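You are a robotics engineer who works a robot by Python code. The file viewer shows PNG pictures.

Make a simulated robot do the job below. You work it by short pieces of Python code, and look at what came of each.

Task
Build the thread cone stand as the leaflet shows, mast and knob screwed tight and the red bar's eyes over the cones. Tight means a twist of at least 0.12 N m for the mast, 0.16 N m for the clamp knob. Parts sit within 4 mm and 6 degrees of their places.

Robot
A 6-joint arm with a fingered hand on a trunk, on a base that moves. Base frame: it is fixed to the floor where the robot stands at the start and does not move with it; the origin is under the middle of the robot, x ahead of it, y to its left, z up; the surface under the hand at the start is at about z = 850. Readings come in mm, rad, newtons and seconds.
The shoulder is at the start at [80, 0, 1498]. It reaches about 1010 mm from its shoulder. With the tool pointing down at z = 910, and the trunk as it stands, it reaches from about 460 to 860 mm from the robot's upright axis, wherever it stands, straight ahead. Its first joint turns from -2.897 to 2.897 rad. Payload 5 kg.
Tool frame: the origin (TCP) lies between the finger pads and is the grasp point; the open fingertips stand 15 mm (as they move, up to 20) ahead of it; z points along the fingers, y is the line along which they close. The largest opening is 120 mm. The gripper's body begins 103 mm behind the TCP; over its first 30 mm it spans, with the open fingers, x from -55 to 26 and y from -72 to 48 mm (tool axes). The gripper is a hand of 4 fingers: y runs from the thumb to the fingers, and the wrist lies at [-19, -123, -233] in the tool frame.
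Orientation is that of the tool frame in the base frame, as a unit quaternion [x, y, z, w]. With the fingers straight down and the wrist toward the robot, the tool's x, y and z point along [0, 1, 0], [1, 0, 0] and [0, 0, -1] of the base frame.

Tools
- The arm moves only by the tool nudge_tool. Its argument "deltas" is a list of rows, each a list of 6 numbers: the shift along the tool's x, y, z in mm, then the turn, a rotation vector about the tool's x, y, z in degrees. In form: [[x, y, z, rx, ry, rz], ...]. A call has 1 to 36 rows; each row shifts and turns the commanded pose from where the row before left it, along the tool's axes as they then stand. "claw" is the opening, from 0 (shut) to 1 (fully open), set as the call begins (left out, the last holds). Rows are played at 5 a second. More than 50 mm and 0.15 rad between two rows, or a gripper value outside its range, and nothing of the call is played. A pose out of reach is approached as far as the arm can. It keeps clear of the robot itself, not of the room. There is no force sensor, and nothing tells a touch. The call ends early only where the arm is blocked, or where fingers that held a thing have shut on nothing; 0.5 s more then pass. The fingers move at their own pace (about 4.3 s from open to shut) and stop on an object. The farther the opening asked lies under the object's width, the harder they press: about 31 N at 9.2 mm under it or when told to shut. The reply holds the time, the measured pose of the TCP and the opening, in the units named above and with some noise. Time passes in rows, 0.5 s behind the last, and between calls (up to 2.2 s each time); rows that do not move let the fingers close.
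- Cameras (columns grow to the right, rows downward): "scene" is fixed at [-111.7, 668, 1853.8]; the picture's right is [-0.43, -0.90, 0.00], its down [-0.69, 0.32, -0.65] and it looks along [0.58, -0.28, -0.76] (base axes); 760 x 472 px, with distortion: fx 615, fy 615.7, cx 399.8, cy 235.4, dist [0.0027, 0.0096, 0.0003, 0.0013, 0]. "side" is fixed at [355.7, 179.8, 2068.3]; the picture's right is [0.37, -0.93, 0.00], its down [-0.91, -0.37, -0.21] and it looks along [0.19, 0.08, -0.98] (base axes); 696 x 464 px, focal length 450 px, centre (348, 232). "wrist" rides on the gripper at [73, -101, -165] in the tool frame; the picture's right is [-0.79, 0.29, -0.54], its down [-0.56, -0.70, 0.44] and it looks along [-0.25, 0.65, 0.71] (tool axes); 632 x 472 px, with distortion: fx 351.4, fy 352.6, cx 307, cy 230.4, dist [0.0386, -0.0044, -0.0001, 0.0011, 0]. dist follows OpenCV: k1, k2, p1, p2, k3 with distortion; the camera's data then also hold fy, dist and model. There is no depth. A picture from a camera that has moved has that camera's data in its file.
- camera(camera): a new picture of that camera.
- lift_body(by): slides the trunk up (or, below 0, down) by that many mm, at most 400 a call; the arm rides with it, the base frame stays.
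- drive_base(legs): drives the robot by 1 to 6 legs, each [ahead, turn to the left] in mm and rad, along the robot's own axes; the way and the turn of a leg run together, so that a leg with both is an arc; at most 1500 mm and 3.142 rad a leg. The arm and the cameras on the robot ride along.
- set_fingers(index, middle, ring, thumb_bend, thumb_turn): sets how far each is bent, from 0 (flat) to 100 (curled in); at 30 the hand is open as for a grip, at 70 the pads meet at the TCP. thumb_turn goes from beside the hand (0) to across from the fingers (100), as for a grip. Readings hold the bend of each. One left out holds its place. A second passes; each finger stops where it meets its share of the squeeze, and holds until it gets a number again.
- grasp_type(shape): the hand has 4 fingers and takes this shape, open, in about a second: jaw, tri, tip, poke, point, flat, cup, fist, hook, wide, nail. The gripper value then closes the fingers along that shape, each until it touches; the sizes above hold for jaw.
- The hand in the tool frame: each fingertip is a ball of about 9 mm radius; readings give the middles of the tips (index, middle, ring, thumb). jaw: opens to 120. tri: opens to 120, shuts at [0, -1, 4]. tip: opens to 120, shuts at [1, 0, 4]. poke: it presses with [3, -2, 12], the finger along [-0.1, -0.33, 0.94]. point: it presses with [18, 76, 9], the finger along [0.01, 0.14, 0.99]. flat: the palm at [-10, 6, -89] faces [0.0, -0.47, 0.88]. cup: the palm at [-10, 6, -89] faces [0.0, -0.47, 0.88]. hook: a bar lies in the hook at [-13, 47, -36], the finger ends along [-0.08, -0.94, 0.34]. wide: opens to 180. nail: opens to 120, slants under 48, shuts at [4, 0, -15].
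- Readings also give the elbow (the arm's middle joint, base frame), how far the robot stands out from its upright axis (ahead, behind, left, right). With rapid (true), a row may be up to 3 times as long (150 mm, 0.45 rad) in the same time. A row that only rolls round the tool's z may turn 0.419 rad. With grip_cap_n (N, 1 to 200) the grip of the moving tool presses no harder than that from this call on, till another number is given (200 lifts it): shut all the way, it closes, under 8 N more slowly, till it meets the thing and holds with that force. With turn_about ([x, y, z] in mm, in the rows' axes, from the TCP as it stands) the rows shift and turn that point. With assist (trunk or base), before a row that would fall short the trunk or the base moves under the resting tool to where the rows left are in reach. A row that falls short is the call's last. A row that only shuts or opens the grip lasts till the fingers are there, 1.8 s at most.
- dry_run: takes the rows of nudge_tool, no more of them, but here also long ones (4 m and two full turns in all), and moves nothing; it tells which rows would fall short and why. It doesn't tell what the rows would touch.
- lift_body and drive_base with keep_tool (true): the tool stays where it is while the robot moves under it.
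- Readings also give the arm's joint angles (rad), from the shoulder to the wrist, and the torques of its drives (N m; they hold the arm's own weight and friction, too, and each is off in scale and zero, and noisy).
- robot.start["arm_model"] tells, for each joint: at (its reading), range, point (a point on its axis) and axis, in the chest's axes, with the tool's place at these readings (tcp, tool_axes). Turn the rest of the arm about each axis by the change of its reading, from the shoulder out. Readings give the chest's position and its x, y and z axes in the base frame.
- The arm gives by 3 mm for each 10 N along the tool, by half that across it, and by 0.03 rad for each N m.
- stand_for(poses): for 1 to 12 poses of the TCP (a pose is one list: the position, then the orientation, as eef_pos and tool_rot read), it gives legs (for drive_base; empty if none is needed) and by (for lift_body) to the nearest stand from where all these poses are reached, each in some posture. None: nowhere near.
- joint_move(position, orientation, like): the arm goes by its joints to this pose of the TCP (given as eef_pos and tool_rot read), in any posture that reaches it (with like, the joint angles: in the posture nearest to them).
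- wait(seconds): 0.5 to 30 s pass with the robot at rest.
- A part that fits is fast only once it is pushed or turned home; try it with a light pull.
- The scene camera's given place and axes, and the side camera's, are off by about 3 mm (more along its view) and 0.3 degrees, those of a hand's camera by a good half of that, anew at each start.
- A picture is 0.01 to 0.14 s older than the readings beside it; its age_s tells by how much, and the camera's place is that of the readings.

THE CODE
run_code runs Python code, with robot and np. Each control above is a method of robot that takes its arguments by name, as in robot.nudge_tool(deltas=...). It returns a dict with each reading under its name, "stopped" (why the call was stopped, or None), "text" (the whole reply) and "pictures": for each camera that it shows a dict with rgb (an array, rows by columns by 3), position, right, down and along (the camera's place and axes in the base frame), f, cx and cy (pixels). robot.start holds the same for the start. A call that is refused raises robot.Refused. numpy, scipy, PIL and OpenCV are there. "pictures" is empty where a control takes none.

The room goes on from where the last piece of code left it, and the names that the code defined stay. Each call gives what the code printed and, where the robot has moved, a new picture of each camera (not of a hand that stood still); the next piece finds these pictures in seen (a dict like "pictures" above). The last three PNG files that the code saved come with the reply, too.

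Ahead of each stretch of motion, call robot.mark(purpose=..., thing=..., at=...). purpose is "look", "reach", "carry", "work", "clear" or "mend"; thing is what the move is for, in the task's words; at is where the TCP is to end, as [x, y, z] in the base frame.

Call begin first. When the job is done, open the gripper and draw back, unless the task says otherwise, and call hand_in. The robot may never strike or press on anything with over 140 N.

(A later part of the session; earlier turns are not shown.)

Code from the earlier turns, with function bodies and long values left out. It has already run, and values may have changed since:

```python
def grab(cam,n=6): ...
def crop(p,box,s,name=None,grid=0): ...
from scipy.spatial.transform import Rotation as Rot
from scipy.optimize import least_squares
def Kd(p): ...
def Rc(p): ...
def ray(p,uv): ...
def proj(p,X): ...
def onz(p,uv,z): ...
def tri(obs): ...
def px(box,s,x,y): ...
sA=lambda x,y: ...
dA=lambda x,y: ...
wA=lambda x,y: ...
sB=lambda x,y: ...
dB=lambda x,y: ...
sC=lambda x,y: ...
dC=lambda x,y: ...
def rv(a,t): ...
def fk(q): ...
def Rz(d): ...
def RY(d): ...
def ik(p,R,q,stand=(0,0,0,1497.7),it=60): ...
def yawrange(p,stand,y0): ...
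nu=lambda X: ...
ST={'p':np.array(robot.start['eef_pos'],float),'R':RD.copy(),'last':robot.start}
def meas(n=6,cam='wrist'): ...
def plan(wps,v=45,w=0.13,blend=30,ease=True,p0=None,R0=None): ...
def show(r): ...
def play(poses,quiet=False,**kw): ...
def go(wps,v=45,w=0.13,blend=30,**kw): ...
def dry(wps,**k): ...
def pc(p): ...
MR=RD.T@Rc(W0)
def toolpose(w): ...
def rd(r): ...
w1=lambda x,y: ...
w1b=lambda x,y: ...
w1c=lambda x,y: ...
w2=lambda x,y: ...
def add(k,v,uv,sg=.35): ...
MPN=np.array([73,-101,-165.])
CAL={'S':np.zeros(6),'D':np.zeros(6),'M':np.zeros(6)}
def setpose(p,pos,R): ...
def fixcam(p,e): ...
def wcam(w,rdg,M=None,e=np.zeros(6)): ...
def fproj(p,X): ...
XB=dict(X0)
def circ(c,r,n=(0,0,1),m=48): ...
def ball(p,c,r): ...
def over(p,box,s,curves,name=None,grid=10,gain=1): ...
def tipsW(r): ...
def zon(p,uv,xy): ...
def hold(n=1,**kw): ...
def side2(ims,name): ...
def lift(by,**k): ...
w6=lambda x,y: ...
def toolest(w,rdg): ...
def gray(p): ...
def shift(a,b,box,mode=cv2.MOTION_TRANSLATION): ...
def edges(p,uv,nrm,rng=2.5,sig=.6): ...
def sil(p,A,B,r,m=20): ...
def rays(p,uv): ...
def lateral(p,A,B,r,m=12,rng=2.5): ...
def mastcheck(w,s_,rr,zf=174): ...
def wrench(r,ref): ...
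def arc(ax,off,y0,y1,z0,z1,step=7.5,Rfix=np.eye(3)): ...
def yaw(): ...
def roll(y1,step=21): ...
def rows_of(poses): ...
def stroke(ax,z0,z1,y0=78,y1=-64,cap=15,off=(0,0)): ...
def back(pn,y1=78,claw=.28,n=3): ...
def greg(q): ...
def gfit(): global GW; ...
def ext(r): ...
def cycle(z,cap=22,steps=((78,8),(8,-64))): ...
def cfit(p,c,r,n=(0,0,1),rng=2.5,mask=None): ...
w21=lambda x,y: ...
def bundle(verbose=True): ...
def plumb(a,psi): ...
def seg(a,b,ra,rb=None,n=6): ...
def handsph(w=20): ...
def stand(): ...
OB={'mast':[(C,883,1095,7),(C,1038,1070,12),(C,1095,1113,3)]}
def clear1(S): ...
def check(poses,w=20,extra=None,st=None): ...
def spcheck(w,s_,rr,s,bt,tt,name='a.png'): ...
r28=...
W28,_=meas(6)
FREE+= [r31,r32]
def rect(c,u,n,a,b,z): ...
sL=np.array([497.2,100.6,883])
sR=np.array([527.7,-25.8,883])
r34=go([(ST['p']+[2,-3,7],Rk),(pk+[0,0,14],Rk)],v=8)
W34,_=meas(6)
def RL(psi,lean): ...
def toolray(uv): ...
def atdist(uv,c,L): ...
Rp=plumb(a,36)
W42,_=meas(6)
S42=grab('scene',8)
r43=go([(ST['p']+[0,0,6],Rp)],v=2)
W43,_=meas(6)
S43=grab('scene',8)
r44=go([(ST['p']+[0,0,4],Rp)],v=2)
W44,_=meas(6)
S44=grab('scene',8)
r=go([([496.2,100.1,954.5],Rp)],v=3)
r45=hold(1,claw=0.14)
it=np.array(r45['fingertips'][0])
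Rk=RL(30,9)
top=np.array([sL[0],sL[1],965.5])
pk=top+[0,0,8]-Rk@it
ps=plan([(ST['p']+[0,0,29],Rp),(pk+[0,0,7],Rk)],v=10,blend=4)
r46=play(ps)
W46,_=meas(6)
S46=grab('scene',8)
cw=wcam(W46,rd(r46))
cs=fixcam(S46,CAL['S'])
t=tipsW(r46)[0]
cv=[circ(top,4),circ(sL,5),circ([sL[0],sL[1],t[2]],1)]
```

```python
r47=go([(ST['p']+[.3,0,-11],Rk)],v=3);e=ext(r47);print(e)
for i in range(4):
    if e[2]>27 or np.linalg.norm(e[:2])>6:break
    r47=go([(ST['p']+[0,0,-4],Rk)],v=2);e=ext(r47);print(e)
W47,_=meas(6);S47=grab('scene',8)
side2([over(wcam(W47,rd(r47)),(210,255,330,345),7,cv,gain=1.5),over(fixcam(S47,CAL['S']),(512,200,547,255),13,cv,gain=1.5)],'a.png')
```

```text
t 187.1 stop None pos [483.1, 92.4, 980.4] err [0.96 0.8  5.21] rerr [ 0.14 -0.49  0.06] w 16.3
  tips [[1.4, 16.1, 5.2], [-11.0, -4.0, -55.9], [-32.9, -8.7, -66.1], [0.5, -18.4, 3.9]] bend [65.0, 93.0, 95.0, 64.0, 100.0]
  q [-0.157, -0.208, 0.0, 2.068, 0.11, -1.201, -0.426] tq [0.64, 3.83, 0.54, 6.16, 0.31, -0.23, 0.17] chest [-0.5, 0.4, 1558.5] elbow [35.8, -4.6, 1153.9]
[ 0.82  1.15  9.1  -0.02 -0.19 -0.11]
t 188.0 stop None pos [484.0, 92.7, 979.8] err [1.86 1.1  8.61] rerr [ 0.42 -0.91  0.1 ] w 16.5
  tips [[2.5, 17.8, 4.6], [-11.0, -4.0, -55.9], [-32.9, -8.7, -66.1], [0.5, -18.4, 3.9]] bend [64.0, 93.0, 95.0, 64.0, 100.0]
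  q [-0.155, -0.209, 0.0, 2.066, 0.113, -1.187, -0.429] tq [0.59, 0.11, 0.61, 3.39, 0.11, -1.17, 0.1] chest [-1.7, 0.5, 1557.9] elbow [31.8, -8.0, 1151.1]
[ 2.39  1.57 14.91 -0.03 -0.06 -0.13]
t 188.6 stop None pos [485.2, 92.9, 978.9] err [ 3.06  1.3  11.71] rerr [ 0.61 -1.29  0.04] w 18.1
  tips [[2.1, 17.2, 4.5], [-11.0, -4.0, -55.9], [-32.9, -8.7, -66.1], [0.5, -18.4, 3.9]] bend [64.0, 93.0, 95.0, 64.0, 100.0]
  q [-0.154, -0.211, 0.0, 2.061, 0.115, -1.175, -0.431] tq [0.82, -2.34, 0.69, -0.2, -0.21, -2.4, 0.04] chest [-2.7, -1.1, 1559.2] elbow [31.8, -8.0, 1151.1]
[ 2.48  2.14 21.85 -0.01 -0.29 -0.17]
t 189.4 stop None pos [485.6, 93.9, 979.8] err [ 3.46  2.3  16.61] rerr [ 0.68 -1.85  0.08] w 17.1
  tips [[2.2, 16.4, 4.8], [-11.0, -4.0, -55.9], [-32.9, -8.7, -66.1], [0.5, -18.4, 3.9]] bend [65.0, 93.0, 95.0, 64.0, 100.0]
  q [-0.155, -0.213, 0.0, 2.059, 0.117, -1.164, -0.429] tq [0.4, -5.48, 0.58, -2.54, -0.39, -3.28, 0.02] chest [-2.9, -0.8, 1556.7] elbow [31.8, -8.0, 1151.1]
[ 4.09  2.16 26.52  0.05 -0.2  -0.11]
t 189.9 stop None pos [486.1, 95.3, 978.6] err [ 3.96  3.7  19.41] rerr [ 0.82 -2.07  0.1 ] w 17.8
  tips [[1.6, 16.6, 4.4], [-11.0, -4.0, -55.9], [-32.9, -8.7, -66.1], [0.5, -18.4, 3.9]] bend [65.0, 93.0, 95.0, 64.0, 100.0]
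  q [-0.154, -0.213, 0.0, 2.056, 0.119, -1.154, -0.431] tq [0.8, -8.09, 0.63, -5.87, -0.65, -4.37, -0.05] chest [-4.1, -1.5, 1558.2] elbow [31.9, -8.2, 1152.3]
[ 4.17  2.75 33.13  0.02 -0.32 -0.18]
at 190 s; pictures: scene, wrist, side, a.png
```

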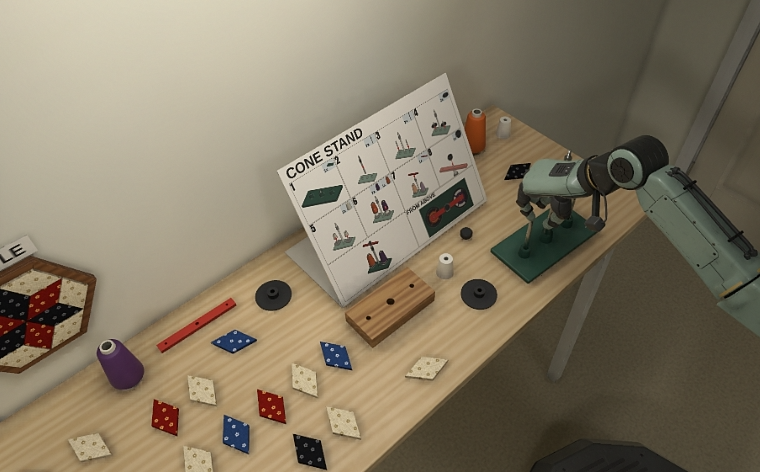

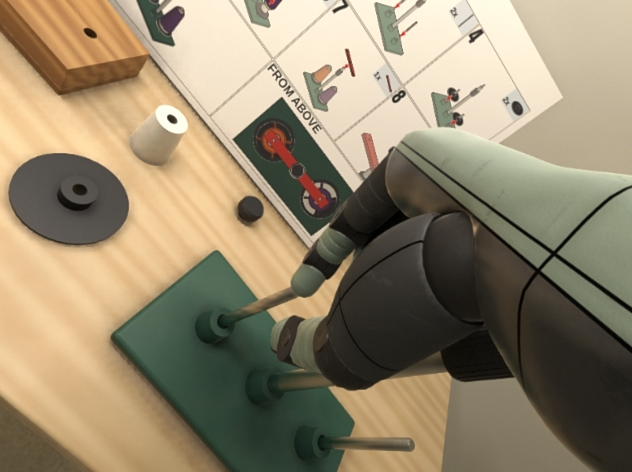

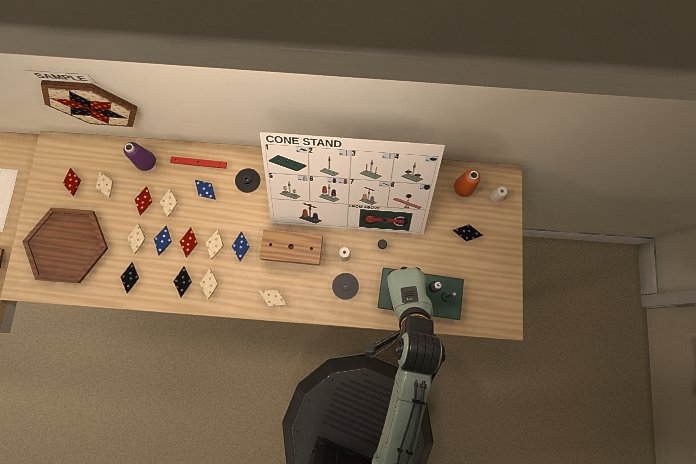

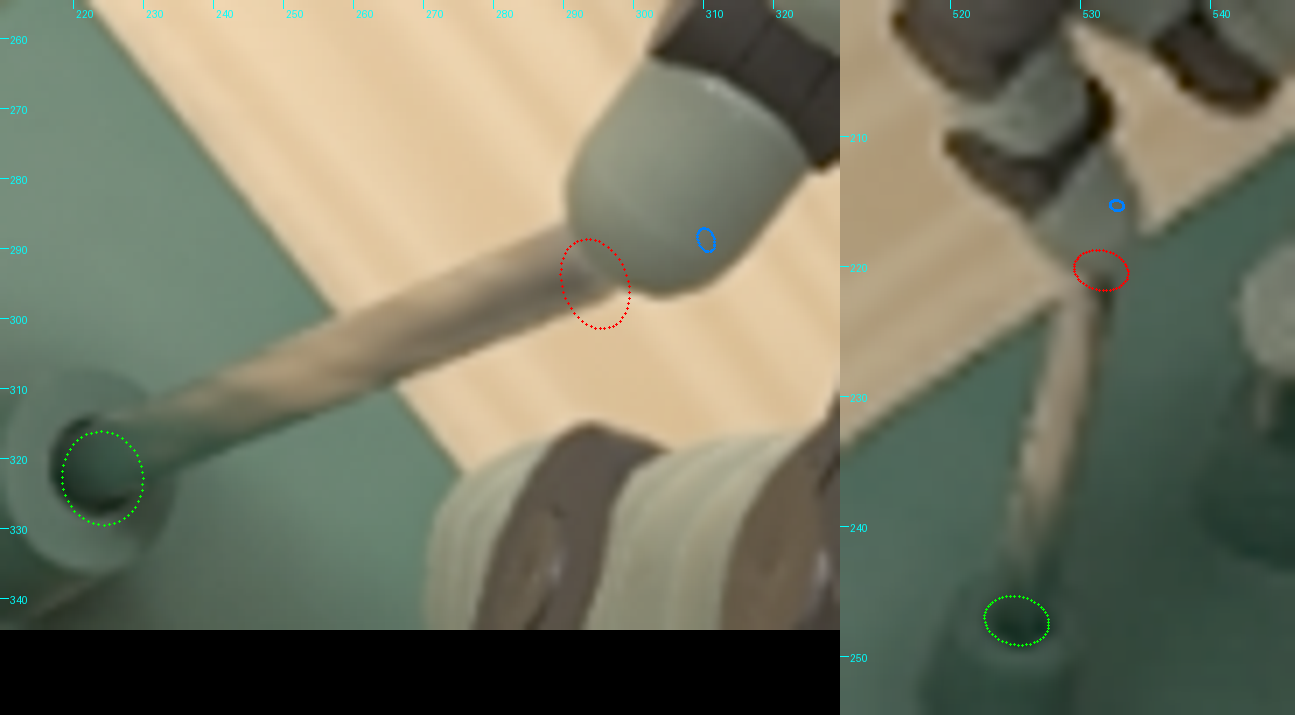

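```python
robot.mark(purpose='reach',thing='first disc',at=[455,231,870])
ps=plan([(ST['p']+[0,0,38],Rk),([462,215,1025],RL(40,2))],v=24,blend=10);check(ps)
r48=play(ps);FREE.append(r48);gfit()
W48,_=meas(8);S48=grab('scene',8)
r=robot.grasp_type(shape='tri');show(r);ST['last']=r
def refine(w,rr,keys=('discA','adA'),rad=(4,4)):
    c=wcam(w,rd(rr));d=[]
    for k,ra_ in zip(keys,rad):
        f=cfit(c,XB[k],ra_);print(k,f)
    return c
ims=[]
for w,rr in[(W43,r43),(W34,r34)]:
    c=refine(w,rr);d=XB['discA']
    f=cfit(c,d,4);c=dict(c);c['cx']+=f[3][0];c['cy']+=f[3][1]
    u=fproj(c,d)[0].astype(int)
    ims.append(over(c,(u[0]-80,u[1]-50,u[0]+55,u[1]+70),5.5,[circ(d,4),circ(d,11),circ(d-[0,0,11],11),circ(d-[0,0,11],36)],gain=2))
side2(ims,'a.png')
ims=[]
for w,rr in[(W43,r43),(W28,r28)]:
    c=wcam(w,rd(rr));d=XB['adA']
    f=cfit(c,d,4);c=dict(c);c['cx']+=f[3][0];c['cy']+=f[3][1]
    u=fproj(c,d)[0].astype(int)
    ims.append(over(c,(u[0]-55,u[1]-25,u[0]+25,u[1]+60),5,[circ(d,4),circ(d,13),circ(d-[0,0,43],16)],gain=1))
    d=XB['knob'];u=fproj(c,d)[0].astype(int)
    ims.append(over(c,(u[0]-22,u[1]-20,u[0]+18,u[1]+25),9,[circ(d,12),circ(d-[0,0,13],12)],gain=2))
side2(ims,'b.png')
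```

```text
n 9 ik 0.0 [-0.41 -0.09  0.    2.1   0.15 -1.38 -0.28] {'mast': (11.8, 0), 'leaflet': (180.1, 0), 'wall': (318.7, 8)}
t 192.2 stop None pos [462.5, 215.3, 1023.4] err [ 0.5  0.3 -1.6] rerr [-0.17 -0.2  -0.21] w 16.3
  tips [[1.7, 17.1, 4.7], [-11.0, -4.0, -55.9], [-32.9, -8.7, -66.1], [-0.4, -18.3, 4.1]] bend [63.0, 93.0, 95.0, 65.0, 100.0]
  q [-0.412, -0.103, 0.0, 2.11, 0.141, -1.375, -0.278] tq [0.55, 10.15, 0.6, 10.48, 0.79, 1.46, 0.24] chest [-0.5, -1.0, 1557.2] elbow [75.8, -2.4, 1148.7]
t 193.1 stop None pos [462.8, 214.8, 1023.2] err [ 0.8 -0.2 -1.8] rerr [-0.22 -0.3  -0.21] w 116.0
  tips [[9.5, 64.4, 5.0], [-11.9, 65.4, 5.6], [-32.9, -8.7, -66.1], [0.6, -69.2, 2.7]] bend [31.0, 33.0, 95.0, 30.0, 99.0]
  q [-0.41, -0.103, 0.0, 2.11, 0.143, -1.375, -0.281] tq [0.01, 9.77, 0.59, 10.65, 0.74, 1.49, 0.28] chest [-0.4, -1.0, 1557.2] elbow [75.8, -2.4, 1148.7]
discA (array([ 91.09, 164.14]), np.float64(4.317183067850228), 0.09957073881006778, array([-2.86, -0.61]))
adA (array([197.26, 107.64]), np.float64(4.042075965496265), 0.10233204280855565, array([-2.13,  0.04]))
discA (array([57.08, 88.75]), np.float64(3.975916735975936), 0.09884601303191376, array([-0.22,  0.56]))
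adA (array([148.94,  53.29]), np.float64(3.887090847702154), 0.10951834314237123, array([0.15, 0.74]))
at 193 s; pictures: scene, wrist, side, a.png, b.png
```

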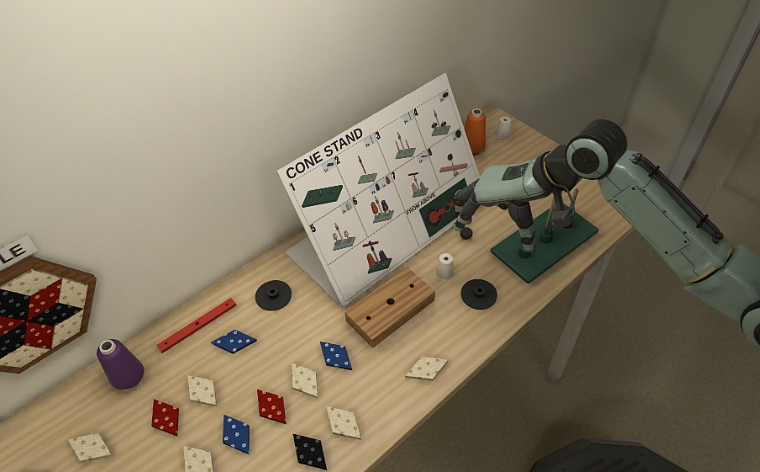

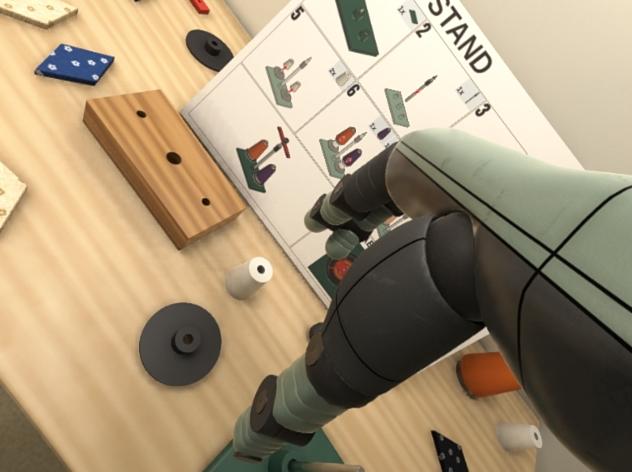

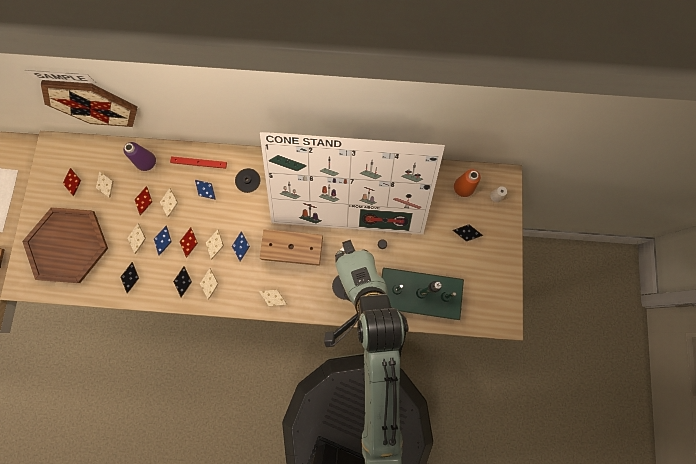

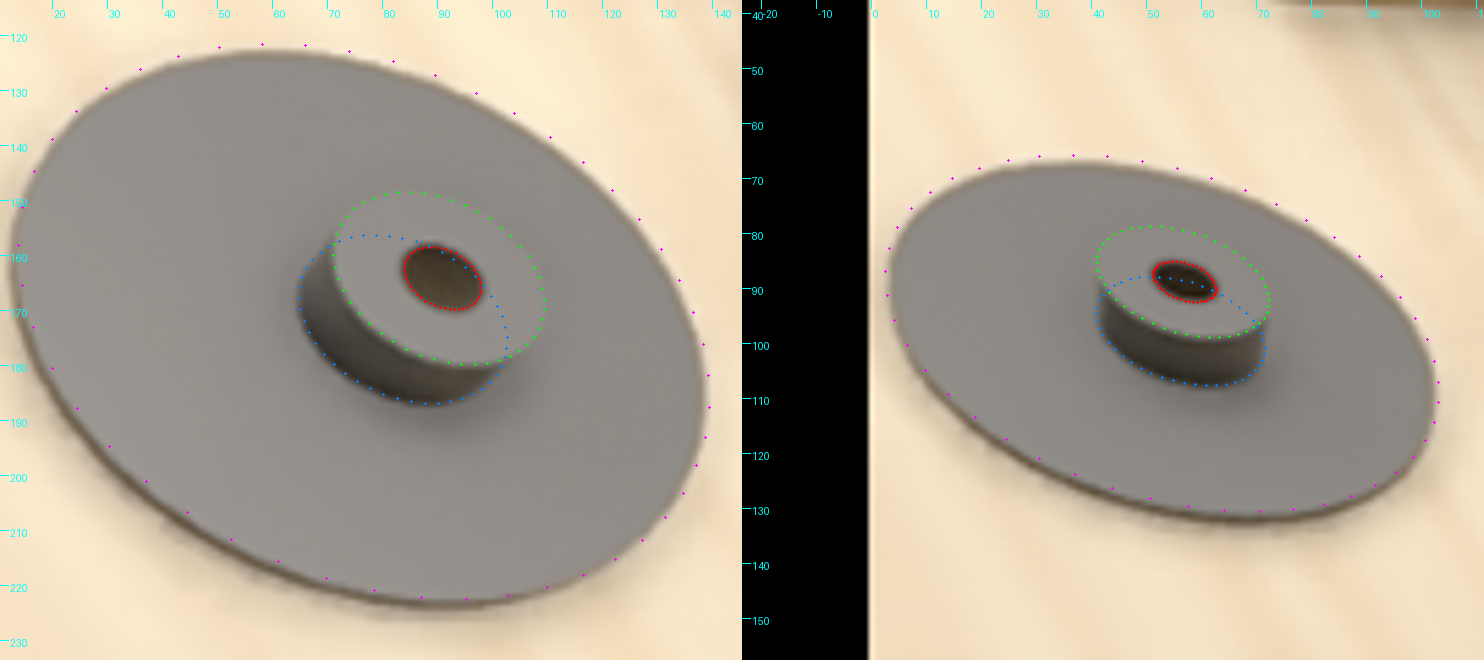

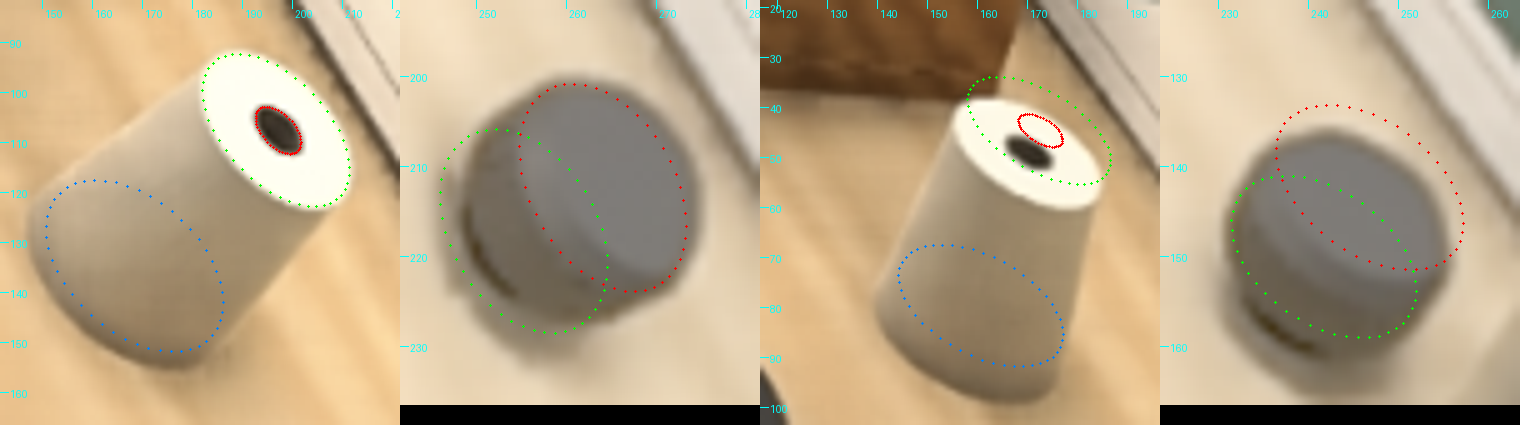

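```python
def RT(psi,lean=0,pitch=0):
    """pitch>0 lowers the thumb side"""
    return RY(psi)@rv(np.array([0,1.,0]),-np.radians(lean))@rv(np.array([1.,0,0]),-np.radians(pitch))
print(RT(0,0,3)@[0,-17,0])
c=wcam(W48,rd(r48));f=cfit(c,XB['discA'],4.2);print(f,onz(c,f[0],867.5),XB['discA'])
OB['spindles']=[(sL,883,966,4),(sR,883,966,4)]
Rg=RT(42,0,2.5);gp=np.array([0,-.3,4.]);d=XB['discA']
pg=np.array([d[0],d[1],866.5])-Rg@gp
r49=go([(pg+[0,0,30],Rg),(pg,Rg)],v=12,claw=0.25);print(ext(r49))
W49,_=meas(6);S49=grab('scene',8)
cw=wcam(W49,rd(r49));cs=fixcam(S49,CAL['S']);p,R=rd(r49)
cv=[circ(d,4.2),circ(d,11),circ(p+R@gp+[0,0,1],.7)]
side2([over(cw,(245,250,355,360),7,cv+[ball(cw,t,8) for t in tipsW(r49)[[0,1,3]]],gain=1.8),over(cs,(450,260,510,320),11,cv,gain=1.8)],'a.png')
```

```text
[-16.98   0.    -0.89]
(array([187.43, 338.41]), np.float64(4.353531088628216), 0.09780789187231419, array([-0.42, -1.65])) [455.18 232.68 867.5 ] [455.08 231.24 867.47]
t 196.5 stop None pos [454.3, 232.1, 871.2] err [-0.87  0.78  0.69] rerr [ 0.1   0.19 -0.05] w 27.5
  tips [[11.2, 23.5, 4.4], [-11.2, 24.0, 4.7], [-33.3, -7.9, -66.0], [0.2, -24.7, 3.3]] bend [60.0, 60.0, 95.0, 61.0, 100.0]
  q [-0.415, -0.147, 0.0, 1.681, 0.26, -0.888, -0.412] tq [-0.34, 8.43, 0.7, 9.27, 0.68, 1.13, 0.27] chest [-0.4, 0.3, 1558.2] elbow [62.2, -10.4, 1148.1]
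[-1.07 -0.99  3.82  0.11 -0.01  0.07]
at 196 s; pictures: scene, wrist, side, a.png
```

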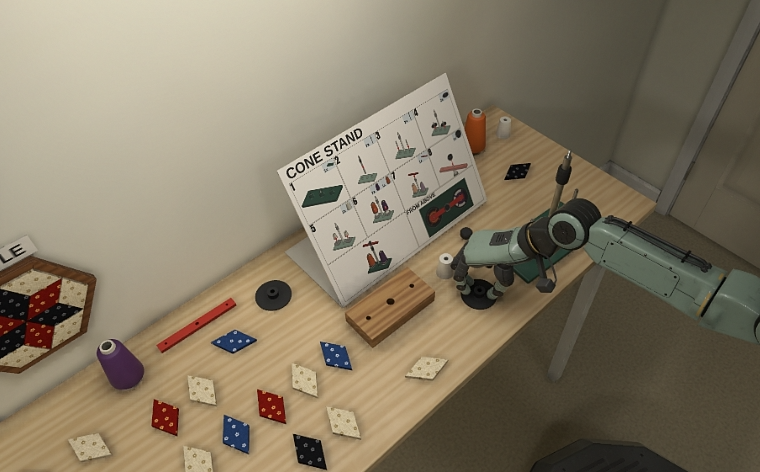

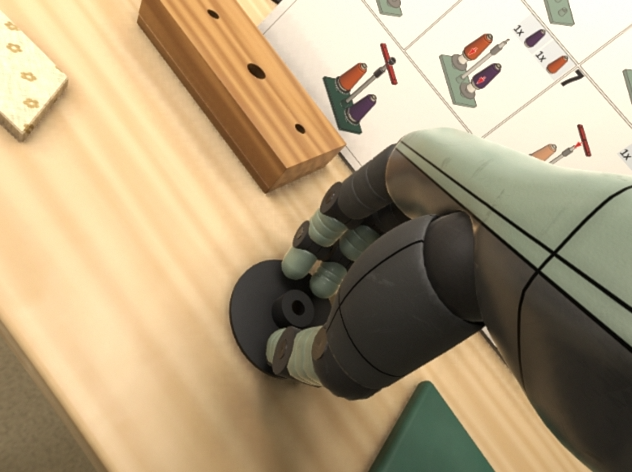

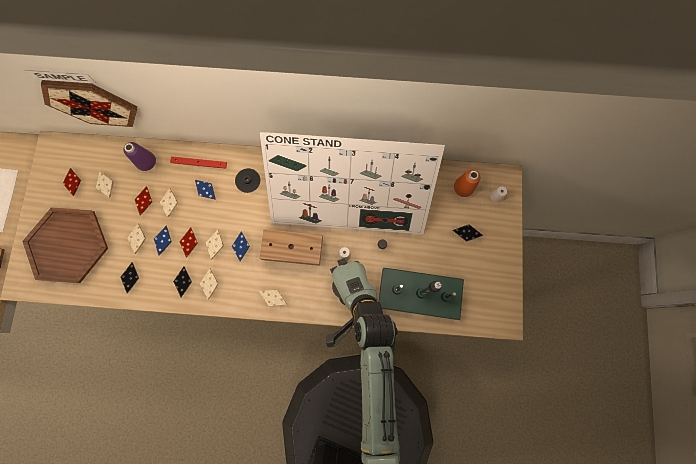

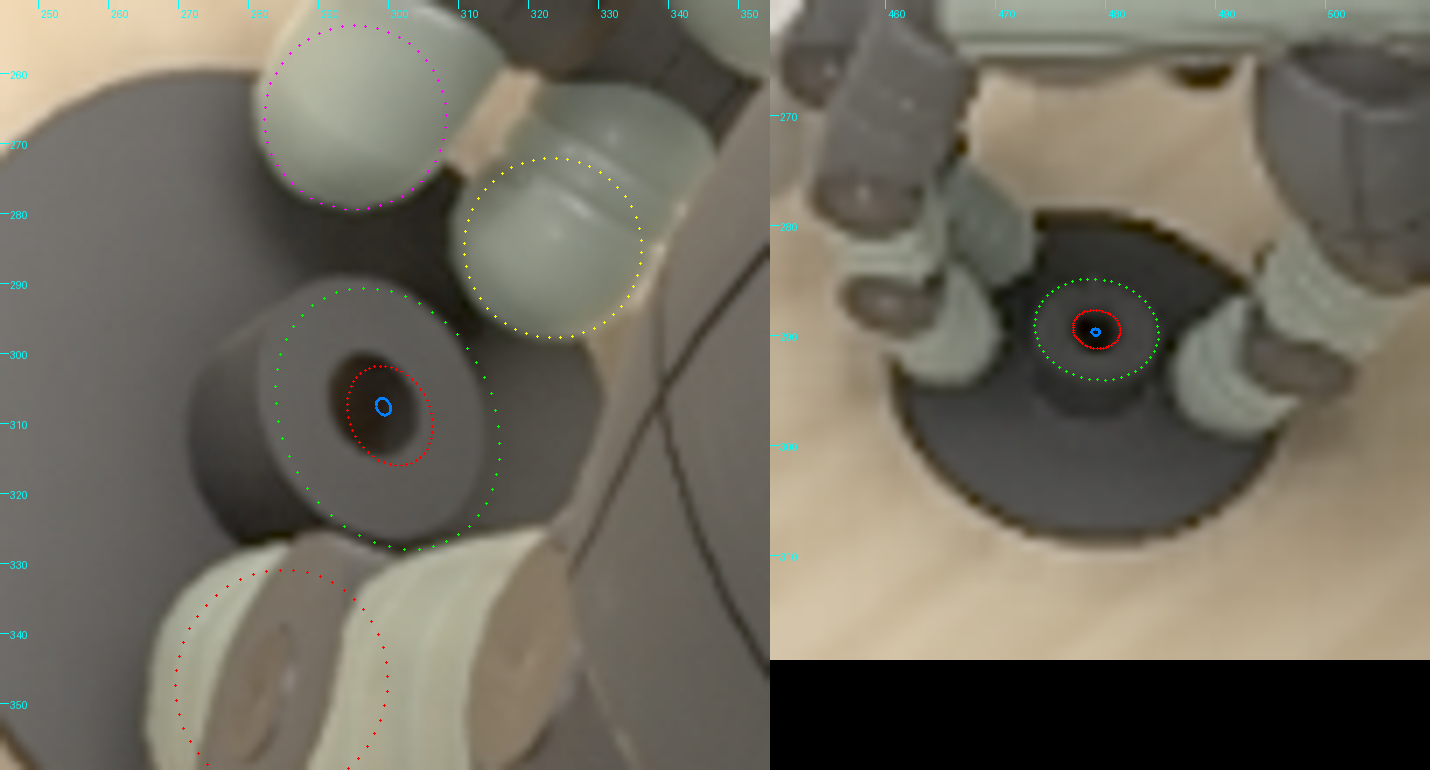

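```python
r=play([(ST['p']+[0,0,.9],Rg)]*2,claw=0,grip_cap_n=10);print(ext(r))
if r['gripper_width']>17: r=hold(1,claw=0);print(ext(r))
W50,_=meas(6);r50=r
robot.mark(purpose='carry',thing='first disc',at=[sR[0],sR[1],900])
r51=go([(ST['p']+[0,0,30],Rg)],v=8);print(ext(r51))
W51,_=meas(6);S51=grab('scene',8)
cs=fixcam(S51,CAL['S'])
side2([over(w,(225,250,345,380),4,[],gain=1.8) for w in(W50,W51)]+[over(cs,(450,250,510,310),9,[circ(d+[0,0,19],36),circ(d+[0,0,30],11)],gain=1.8)],'a.png')
```

```text
t 198.2 stop None pos [454.4, 232.2, 871.0] err [-0.77  0.88 -0.41] rerr [ 0.1   0.19 -0.05] w 10.1
  tips [[11.6, 13.1, 4.4], [-12.3, 14.8, 5.0], [-32.7, -5.9, -74.1], [0.1, -15.8, 4.0]] bend [66.0, 66.0, 100.0, 66.0, 100.0]
  q [-0.415, -0.148, 0.0, 1.682, 0.26, -0.888, -0.412] tq [0.07, 9.3, 0.52, 10.85, 0.9, 1.4, 0.28] chest [0.7, -0.1, 1557.8] elbow [61.4, -6.3, 1148.8]
[-0.24 -0.03 -0.25  0.02  0.01  0.01]
t 199.5 stop None pos [455.5, 230.6, 900.6] err [ 0.33 -0.72 -0.81] rerr [ 0.15  0.04 -0.15] w 10.1
  tips [[11.6, 13.1, 4.4], [-12.3, 14.8, 5.0], [-32.4, -5.8, -76.9], [0.1, -15.8, 4.0]] bend [66.0, 66.0, 100.0, 66.0, 100.0]
  q [-0.414, -0.157, 0.0, 1.778, 0.244, -0.972, -0.387] tq [0.21, 9.4, 0.61, 10.98, 0.83, 1.33, 0.33] chest [0.6, -0.1, 1557.8] elbow [53.2, -8.8, 1149.0]
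[-0.17  0.33 -0.6   0.06 -0.06  0.07]
at 199 s; pictures: scene, wrist, side, a.png
```

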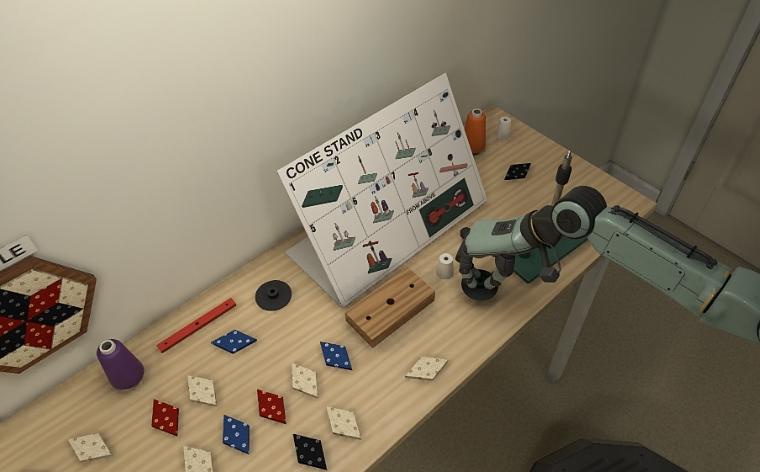

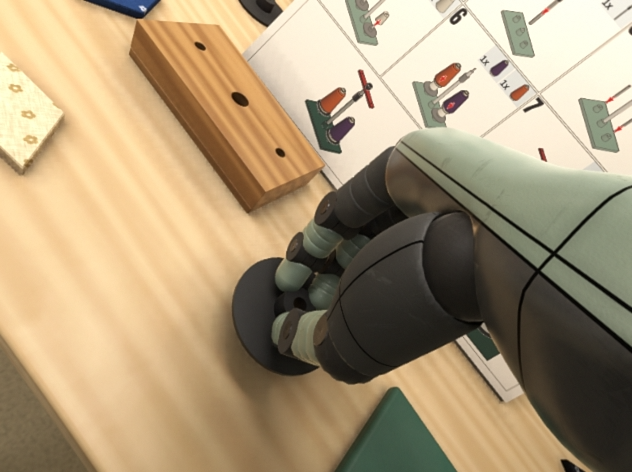

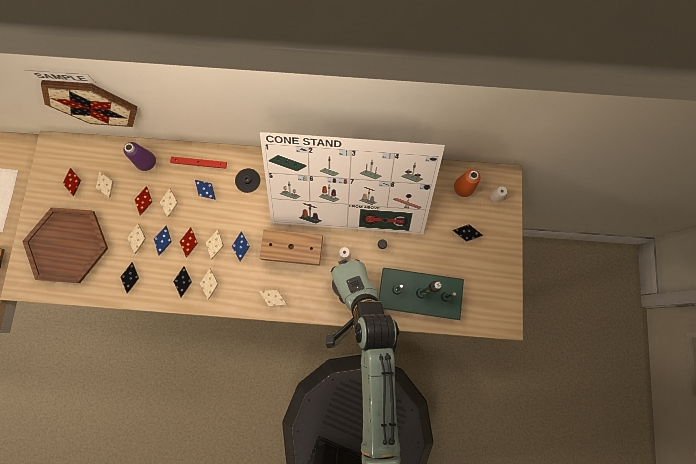

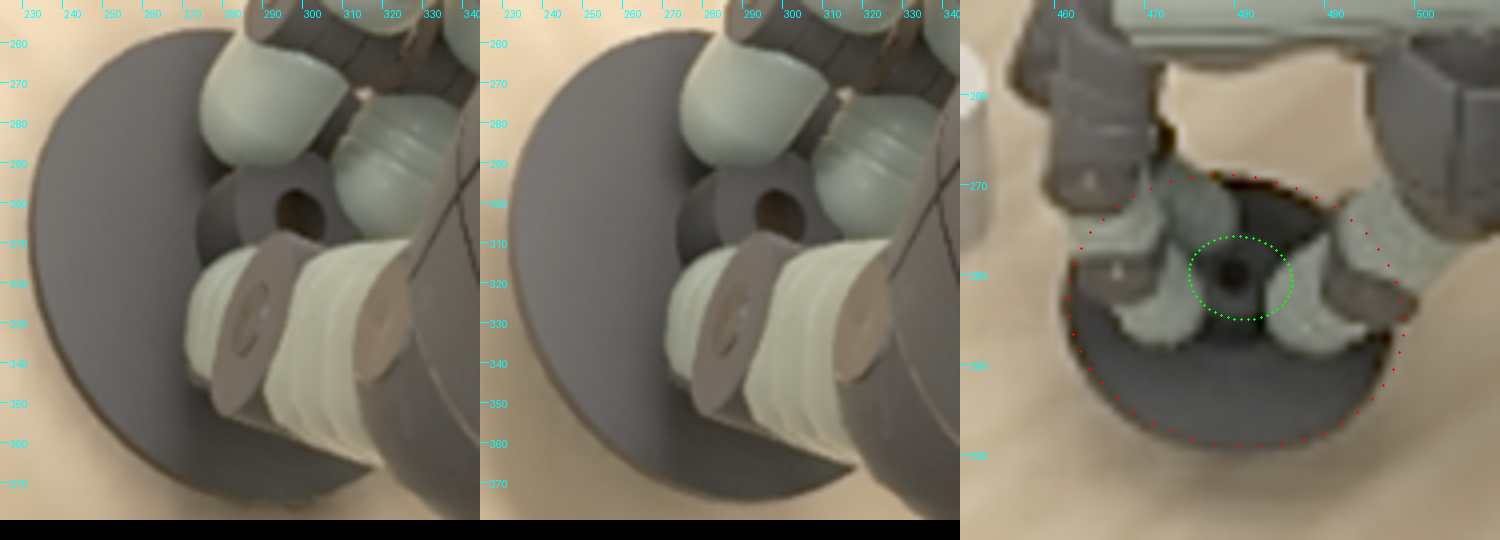

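```python
def toolcam(w): return setpose(w,MPN+CAL['M'][:3],Rot.from_rotvec(np.radians(CAL['M'][3:])).as_matrix()@MR)
def onplane(uv,a,h):
    o,v=toolray(uv);return o+v*(h-o@a)/(v@a)
a=Rg.T@[0,0,-1.];tc=toolcam(W51)
h0=onplane((299.3,303.6),a,3.8)
f=cfit(tc,h0,4.3,a,mask=lambda u:u[:,1]<305.5,rng=1.5);print(f)
f2=cfit(tc,h0+12.7*a,36,a,mask=lambda u:(u[:,0]<278)|((u[:,1]>366)&(u[:,0]<312)));print(f2)
print(h0,onplane(f[0],a,3.8),onplane(f2[0],a,16.5)-12.7*a)
hub=h0;foot=hub+14*a
Rp=RT(45,0,2.5);tR=np.array([sR[0],sR[1],966.]);pe=tR-Rp@foot
def discsph(c,a,r=36):return np.c_[circ(c,r-2,a,16),np.full(16,2.5)]
ps=plan([([500,190,1050],Rp),([560,85,1136],Rp),([562,10,1136],Rp),([pe[0]+2,pe[1]-4,1120],Rp),(pe+[0,0,66],Rp)],v=36)
check(ps,extra=discsph(foot,a))
r52=play(ps);W52,_=meas(6);S52=grab('scene',8)
cw=wcam(W52,rd(r52));cs=fixcam(S52,CAL['S']);p,R=rd(r52)
cv=[circ(sR,5),circ(sR,11),circ(tR,3),circ(p+R@hub,4.3),circ([tR[0],tR[1],(p+R@hub)[2]],1)]
side2([over(cw,(180,280,320,385),6,cv,gain=1.6),over(cs,(555,140,610,230),8,cv,gain=1.6)],'a.png')
```

```text
(array([299.76, 304.23]), np.float64(4.398328999420368), 0.0942650549150745, array([0.46, 0.63]))
(array([286.1 , 312.75]), np.float64(35.47822342898433), 0.22628892008300439, array([-1.88,  2.2 ]))
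[0.45 2.53 3.91] [0.04 2.33 3.91] [1.12 0.55 3.83]
n 16 ik 0.0 [ 0.35  0.08  0.    1.97  0.62 -1.69 -0.95] {'mast': (13.7, 10), 'spindles': (67.7, 3), 'leaflet': (124.7, 0), 'wall': (268.9, 8)}
t 203.1 stop None pos [526.7, -28.5, 1048.7] err [ 0.59 -0.47 -1.1 ] rerr [ 0.02 -0.21  0.07] w 10.2
  tips [[10.3, 13.6, 4.5], [-12.3, 14.8, 5.0], [-32.8, -5.9, -78.2], [0.1, -15.8, 4.0]] bend [67.0, 66.0, 100.0, 66.0, 100.0]
  q [0.356, 0.075, 0.0, 1.969, 0.623, -1.684, -0.953] tq [0.55, 12.5, 0.59, 9.77, 1.49, 0.91, 0.26] chest [0.6, -0.2, 1557.8] elbow [145.0, -22.0, 1157.9]
at 203 s; pictures: scene, wrist, side, a.png
```

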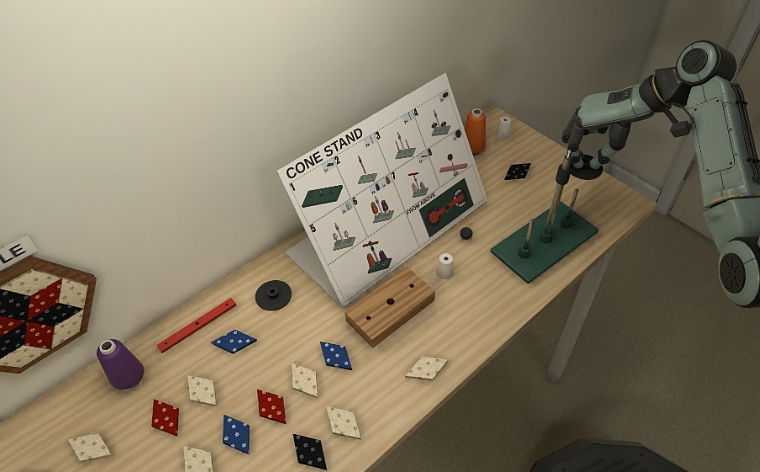

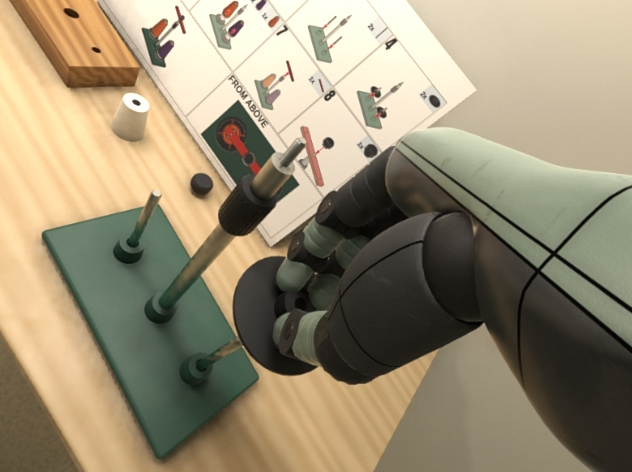

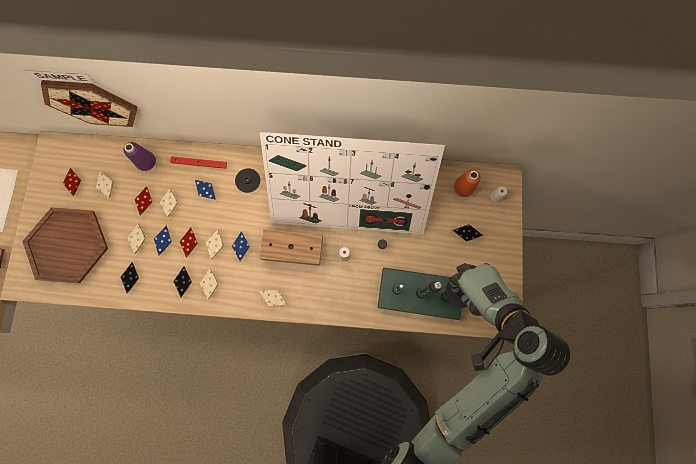

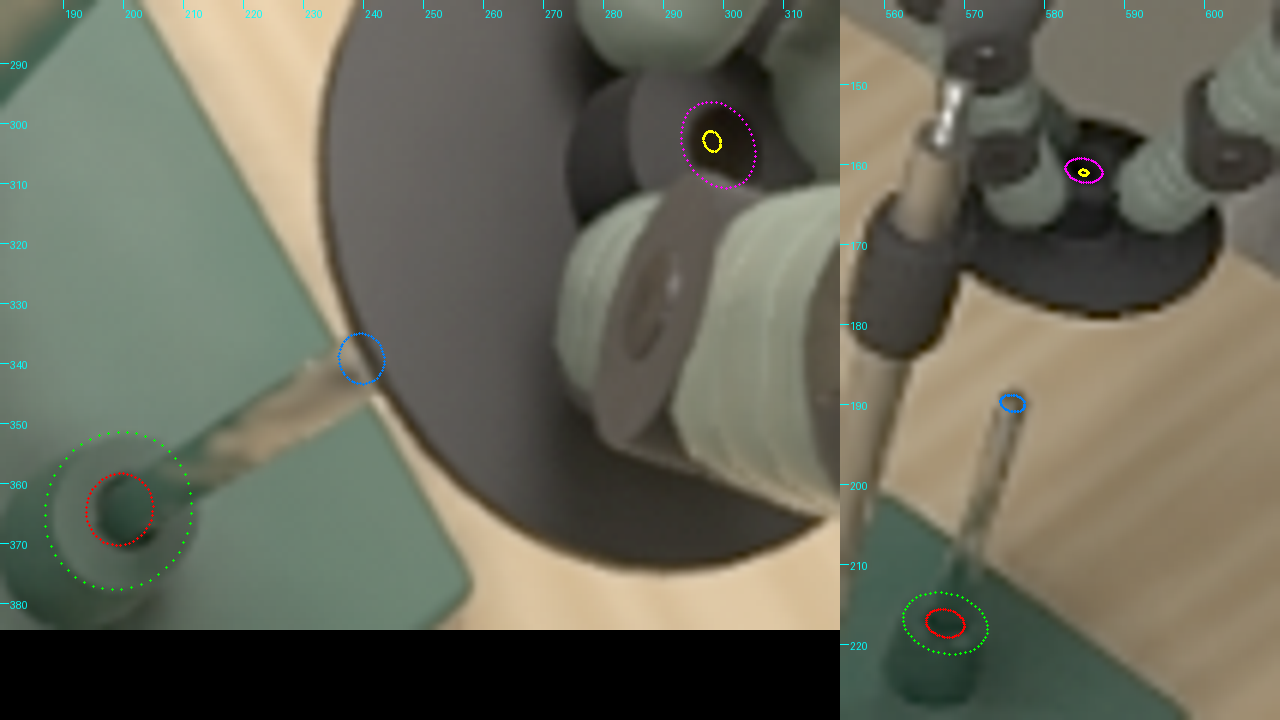

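```python
def rimfit(p,hub,a,mask,L=12.7,r=36,free_r=False,rng=3):
    x=np.zeros(3)
    def mod(x):
        b=a+np.array([x[0],x[1],0]);b/=np.linalg.norm(b);return fproj(p,circ(hub+L*b,r+x[2],b,60)),b
    for rg in(rng,2,1.5):
        u,_=mod(x);t=np.roll(u,-1,0)-np.roll(u,1,0);nr=np.c_[t[:,1],-t[:,0]];nr/=np.linalg.norm(nr,axis=1)[:,None]
        e,st=edges(p,u,nr,rg);ok=(st>0)&mask(u)
        s=least_squares(lambda x:np.r_[((mod(x)[0]-e)*nr).sum(1)[ok],0 if free_r else 20*x[2]],x,loss='soft_l1',f_scale=.3);x=s.x
    return np.degrees(x[:2]),x[2],mod(x)[1],float(np.median(np.abs(s.fun)))
m=lambda u:(u[:,0]<278)|((u[:,1]>366)&(u[:,0]<312))
for w,uv,mk in[(W49,(298,307.2),lambda u:(u[:,0]<264)|((u[:,0]<278)&(u[:,1]<300))),(W50,(299.5,304),m),(W51,(299.5,304),m),(W52,(300.3,303.6),m)]:
    tc=toolcam(w);h=onplane(uv,a,3.8);f=cfit(tc,h,4.3,a,mask=lambda u:u[:,1]<(320 if w is W49 else 307),rng=1.5);h=onplane(f[0],a,3.8)
    print(h,f[1],rimfit(tc,h,a,mk,L=13,r=36.1),rimfit(tc,h,a,mk,L=13,free_r=True)[:2])
```

```text
[ 0.58 -0.11  3.8 ] 4.318997387056467 (array([-2.93,  1.84]), np.float64(0.3244050965685374), array([-0.05, -0.01,  1.  ]), 0.2837906224638873) (array([-3.71,  1.56]), np.float64(0.6545763364682927))
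[0.15 2.45 3.91] 4.283656656141332 (array([-4.28,  3.03]), np.float64(0.38850083021336207), array([-0.07,  0.01,  1.  ]), 0.3366451137208181) (array([-4.86,  2.3 ]), np.float64(0.7455609661023138))
[0.02 2.28 3.9 ] 4.443136074422555 (array([-3.78,  3.24]), np.float64(0.18041941213945029), array([-0.07,  0.01,  1.  ]), 0.6083531699611691) (array([-4.97,  2.89]), np.float64(0.6513751938052295))
[-0.44  2.54  3.91] 4.260105445042114 (array([-1.67,  4.5 ]), np.float64(0.30642390995971), array([-0.03,  0.03,  1.  ]), 0.41754122318357556) (array([-2.4 ,  4.91]), np.float64(0.6006590775230594))
at 203 s; pictures: none, as the robot has not moved
```

```python
hub=np.array([-.3,2.7,3.9]);foot=hub+14*a;pe=tR-Rp@foot
r53=go([(pe+[0,0,3],Rp)],v=14);print(ext(r53))
def axischeck(rr,s,hub,a,ztop=966,refr=11,refz=883,name='a.png',hr=4.3,mask=None):
    W,_=meas(6);S=grab('scene',8)
    cw=wcam(W,rd(rr));cs=fixcam(S,CAL['S']);p,R=rd(rr);ref=np.array([s[0],s[1],refz])
    f=cfit(cw,ref,refr,mask=mask);dd=ref-onz(cw,f[0],refz);print('ref fit',f[1:],'tcp correction',dd)
    cw['position']=cw['position']+dd;h=p+dd+R@hub
    print('hole minus axis (wrist)',(h-s)[:2])
    cv=[circ(ref,refr),circ([s[0],s[1],ztop],3),circ(h,hr),circ([s[0],s[1],h[2]],.7)]
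    u=fproj(cs,h)[0].astype(int)
    side2([over(cw,(175,270,335,385),6,cv,gain=1.8),over(cs,(u[0]-24,u[1]-15,u[0]+20,u[1]+45),12,cv,gain=2.2)],name)
    return W,S,(h-s)[:2]
W53,S53,dd=axischeck(r53,sR,hub,a,mask=lambda u:u[:,0]<234)
```

```text
t 204.9 stop None pos [524.5, -28.6, 986.5] err [-0.96 -0.98 -0.28] rerr [ 0.17 -0.15  0.08] w 9.6
  tips [[12.3, 14.2, 4.8], [-10.9, 14.5, 4.8], [-32.8, -5.9, -78.2], [0.1, -15.8, 4.0]] bend [67.0, 66.0, 100.0, 67.0, 100.0]
  q [0.36, 0.031, 0.0, 1.831, 0.621, -1.539, -1.061] tq [0.24, 13.03, 0.66, 10.05, 1.54, 0.76, 0.25] chest [0.5, -0.1, 1557.8] elbow [127.4, -17.3, 1151.7]
[-0.49  0.41 -0.25 -0.   -0.02 -0.04]
ref fit (np.float64(10.993923275942768), 0.11390500762915283, array([ 0.02, -0.1 ])) tcp correction [-0.04 -0.07  0.  ]
hole minus axis (wrist) [-0.99 -1.04]
at 205 s; pictures: scene, wrist, side, a.png
```

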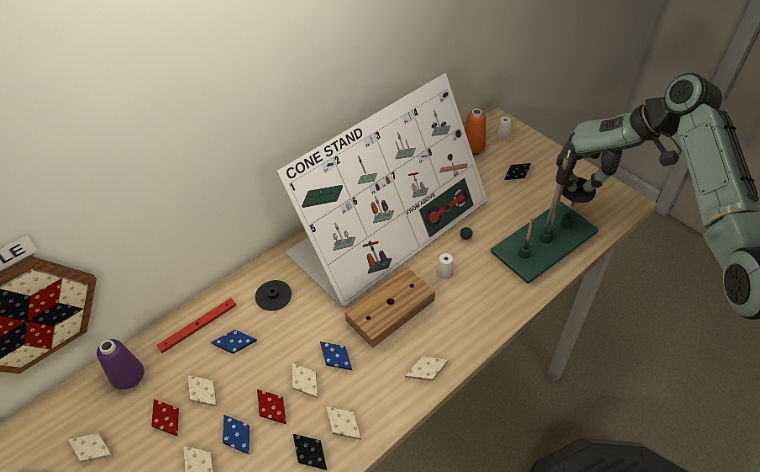

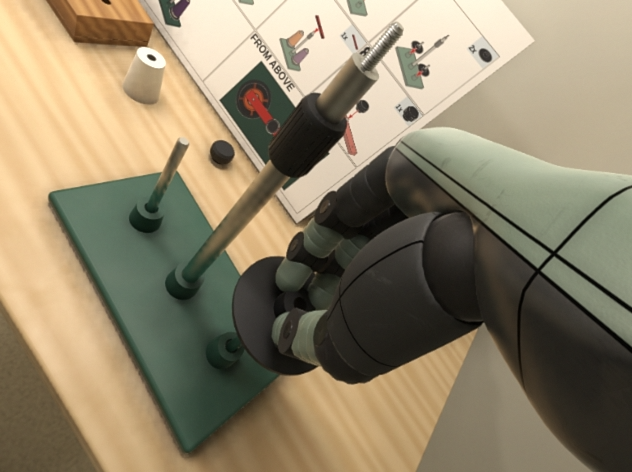

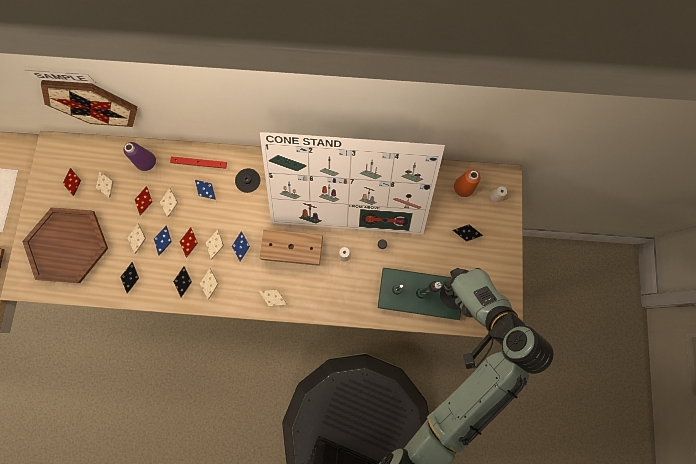

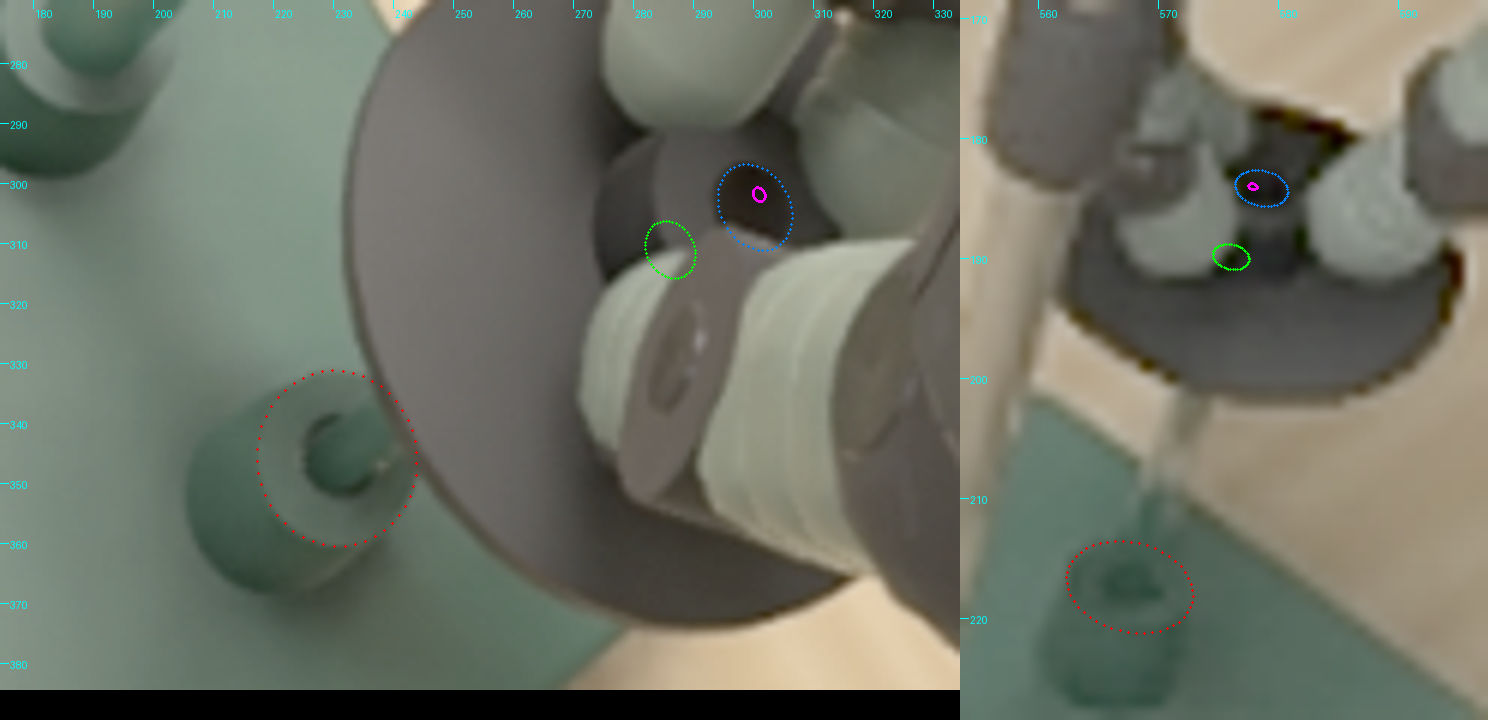

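```python
p0=ST['p']+[.7,.7,0]
r54=play([(p0-[0,0,.5],Rp),(p0-[0,0,1.5],Rp)]+[(p0-[0,0,z],Rp) for z in(3,4.5,6,7.5,9)]);print(ext(r54))
W54,S54,dd=axischeck(r54,sR,hub,a,mask=lambda u:u[:,0]<234)
```

```text
t 206.5 stop None pos [525.7, -27.4, 976.8] err [-0.46 -0.48 -0.98] rerr [ 0.02 -0.21  0.07] w 9.6
  tips [[12.3, 14.2, 4.8], [-10.9, 14.5, 4.8], [-32.8, -5.9, -78.2], [0.1, -15.8, 4.0]] bend [67.0, 66.0, 100.0, 67.0, 100.0]
  q [0.356, 0.031, 0.0, 1.806, 0.62, -1.515, -1.073] tq [0.25, 12.21, 0.65, 10.07, 1.62, 0.77, 0.26] chest [0.7, -0.2, 1557.8] elbow [127.4, -17.3, 1151.7]
[-0.11 -0.11  0.28 -0.    0.12  0.04]
ref fit (np.float64(10.85728927679017), 0.11302085007652563, array([-1.33,  0.55])) tcp correction [1.15 0.06 0.  ]
hole minus axis (wrist) [1.41 0.28]
at 206 s; pictures: scene, wrist, side, a.png
```

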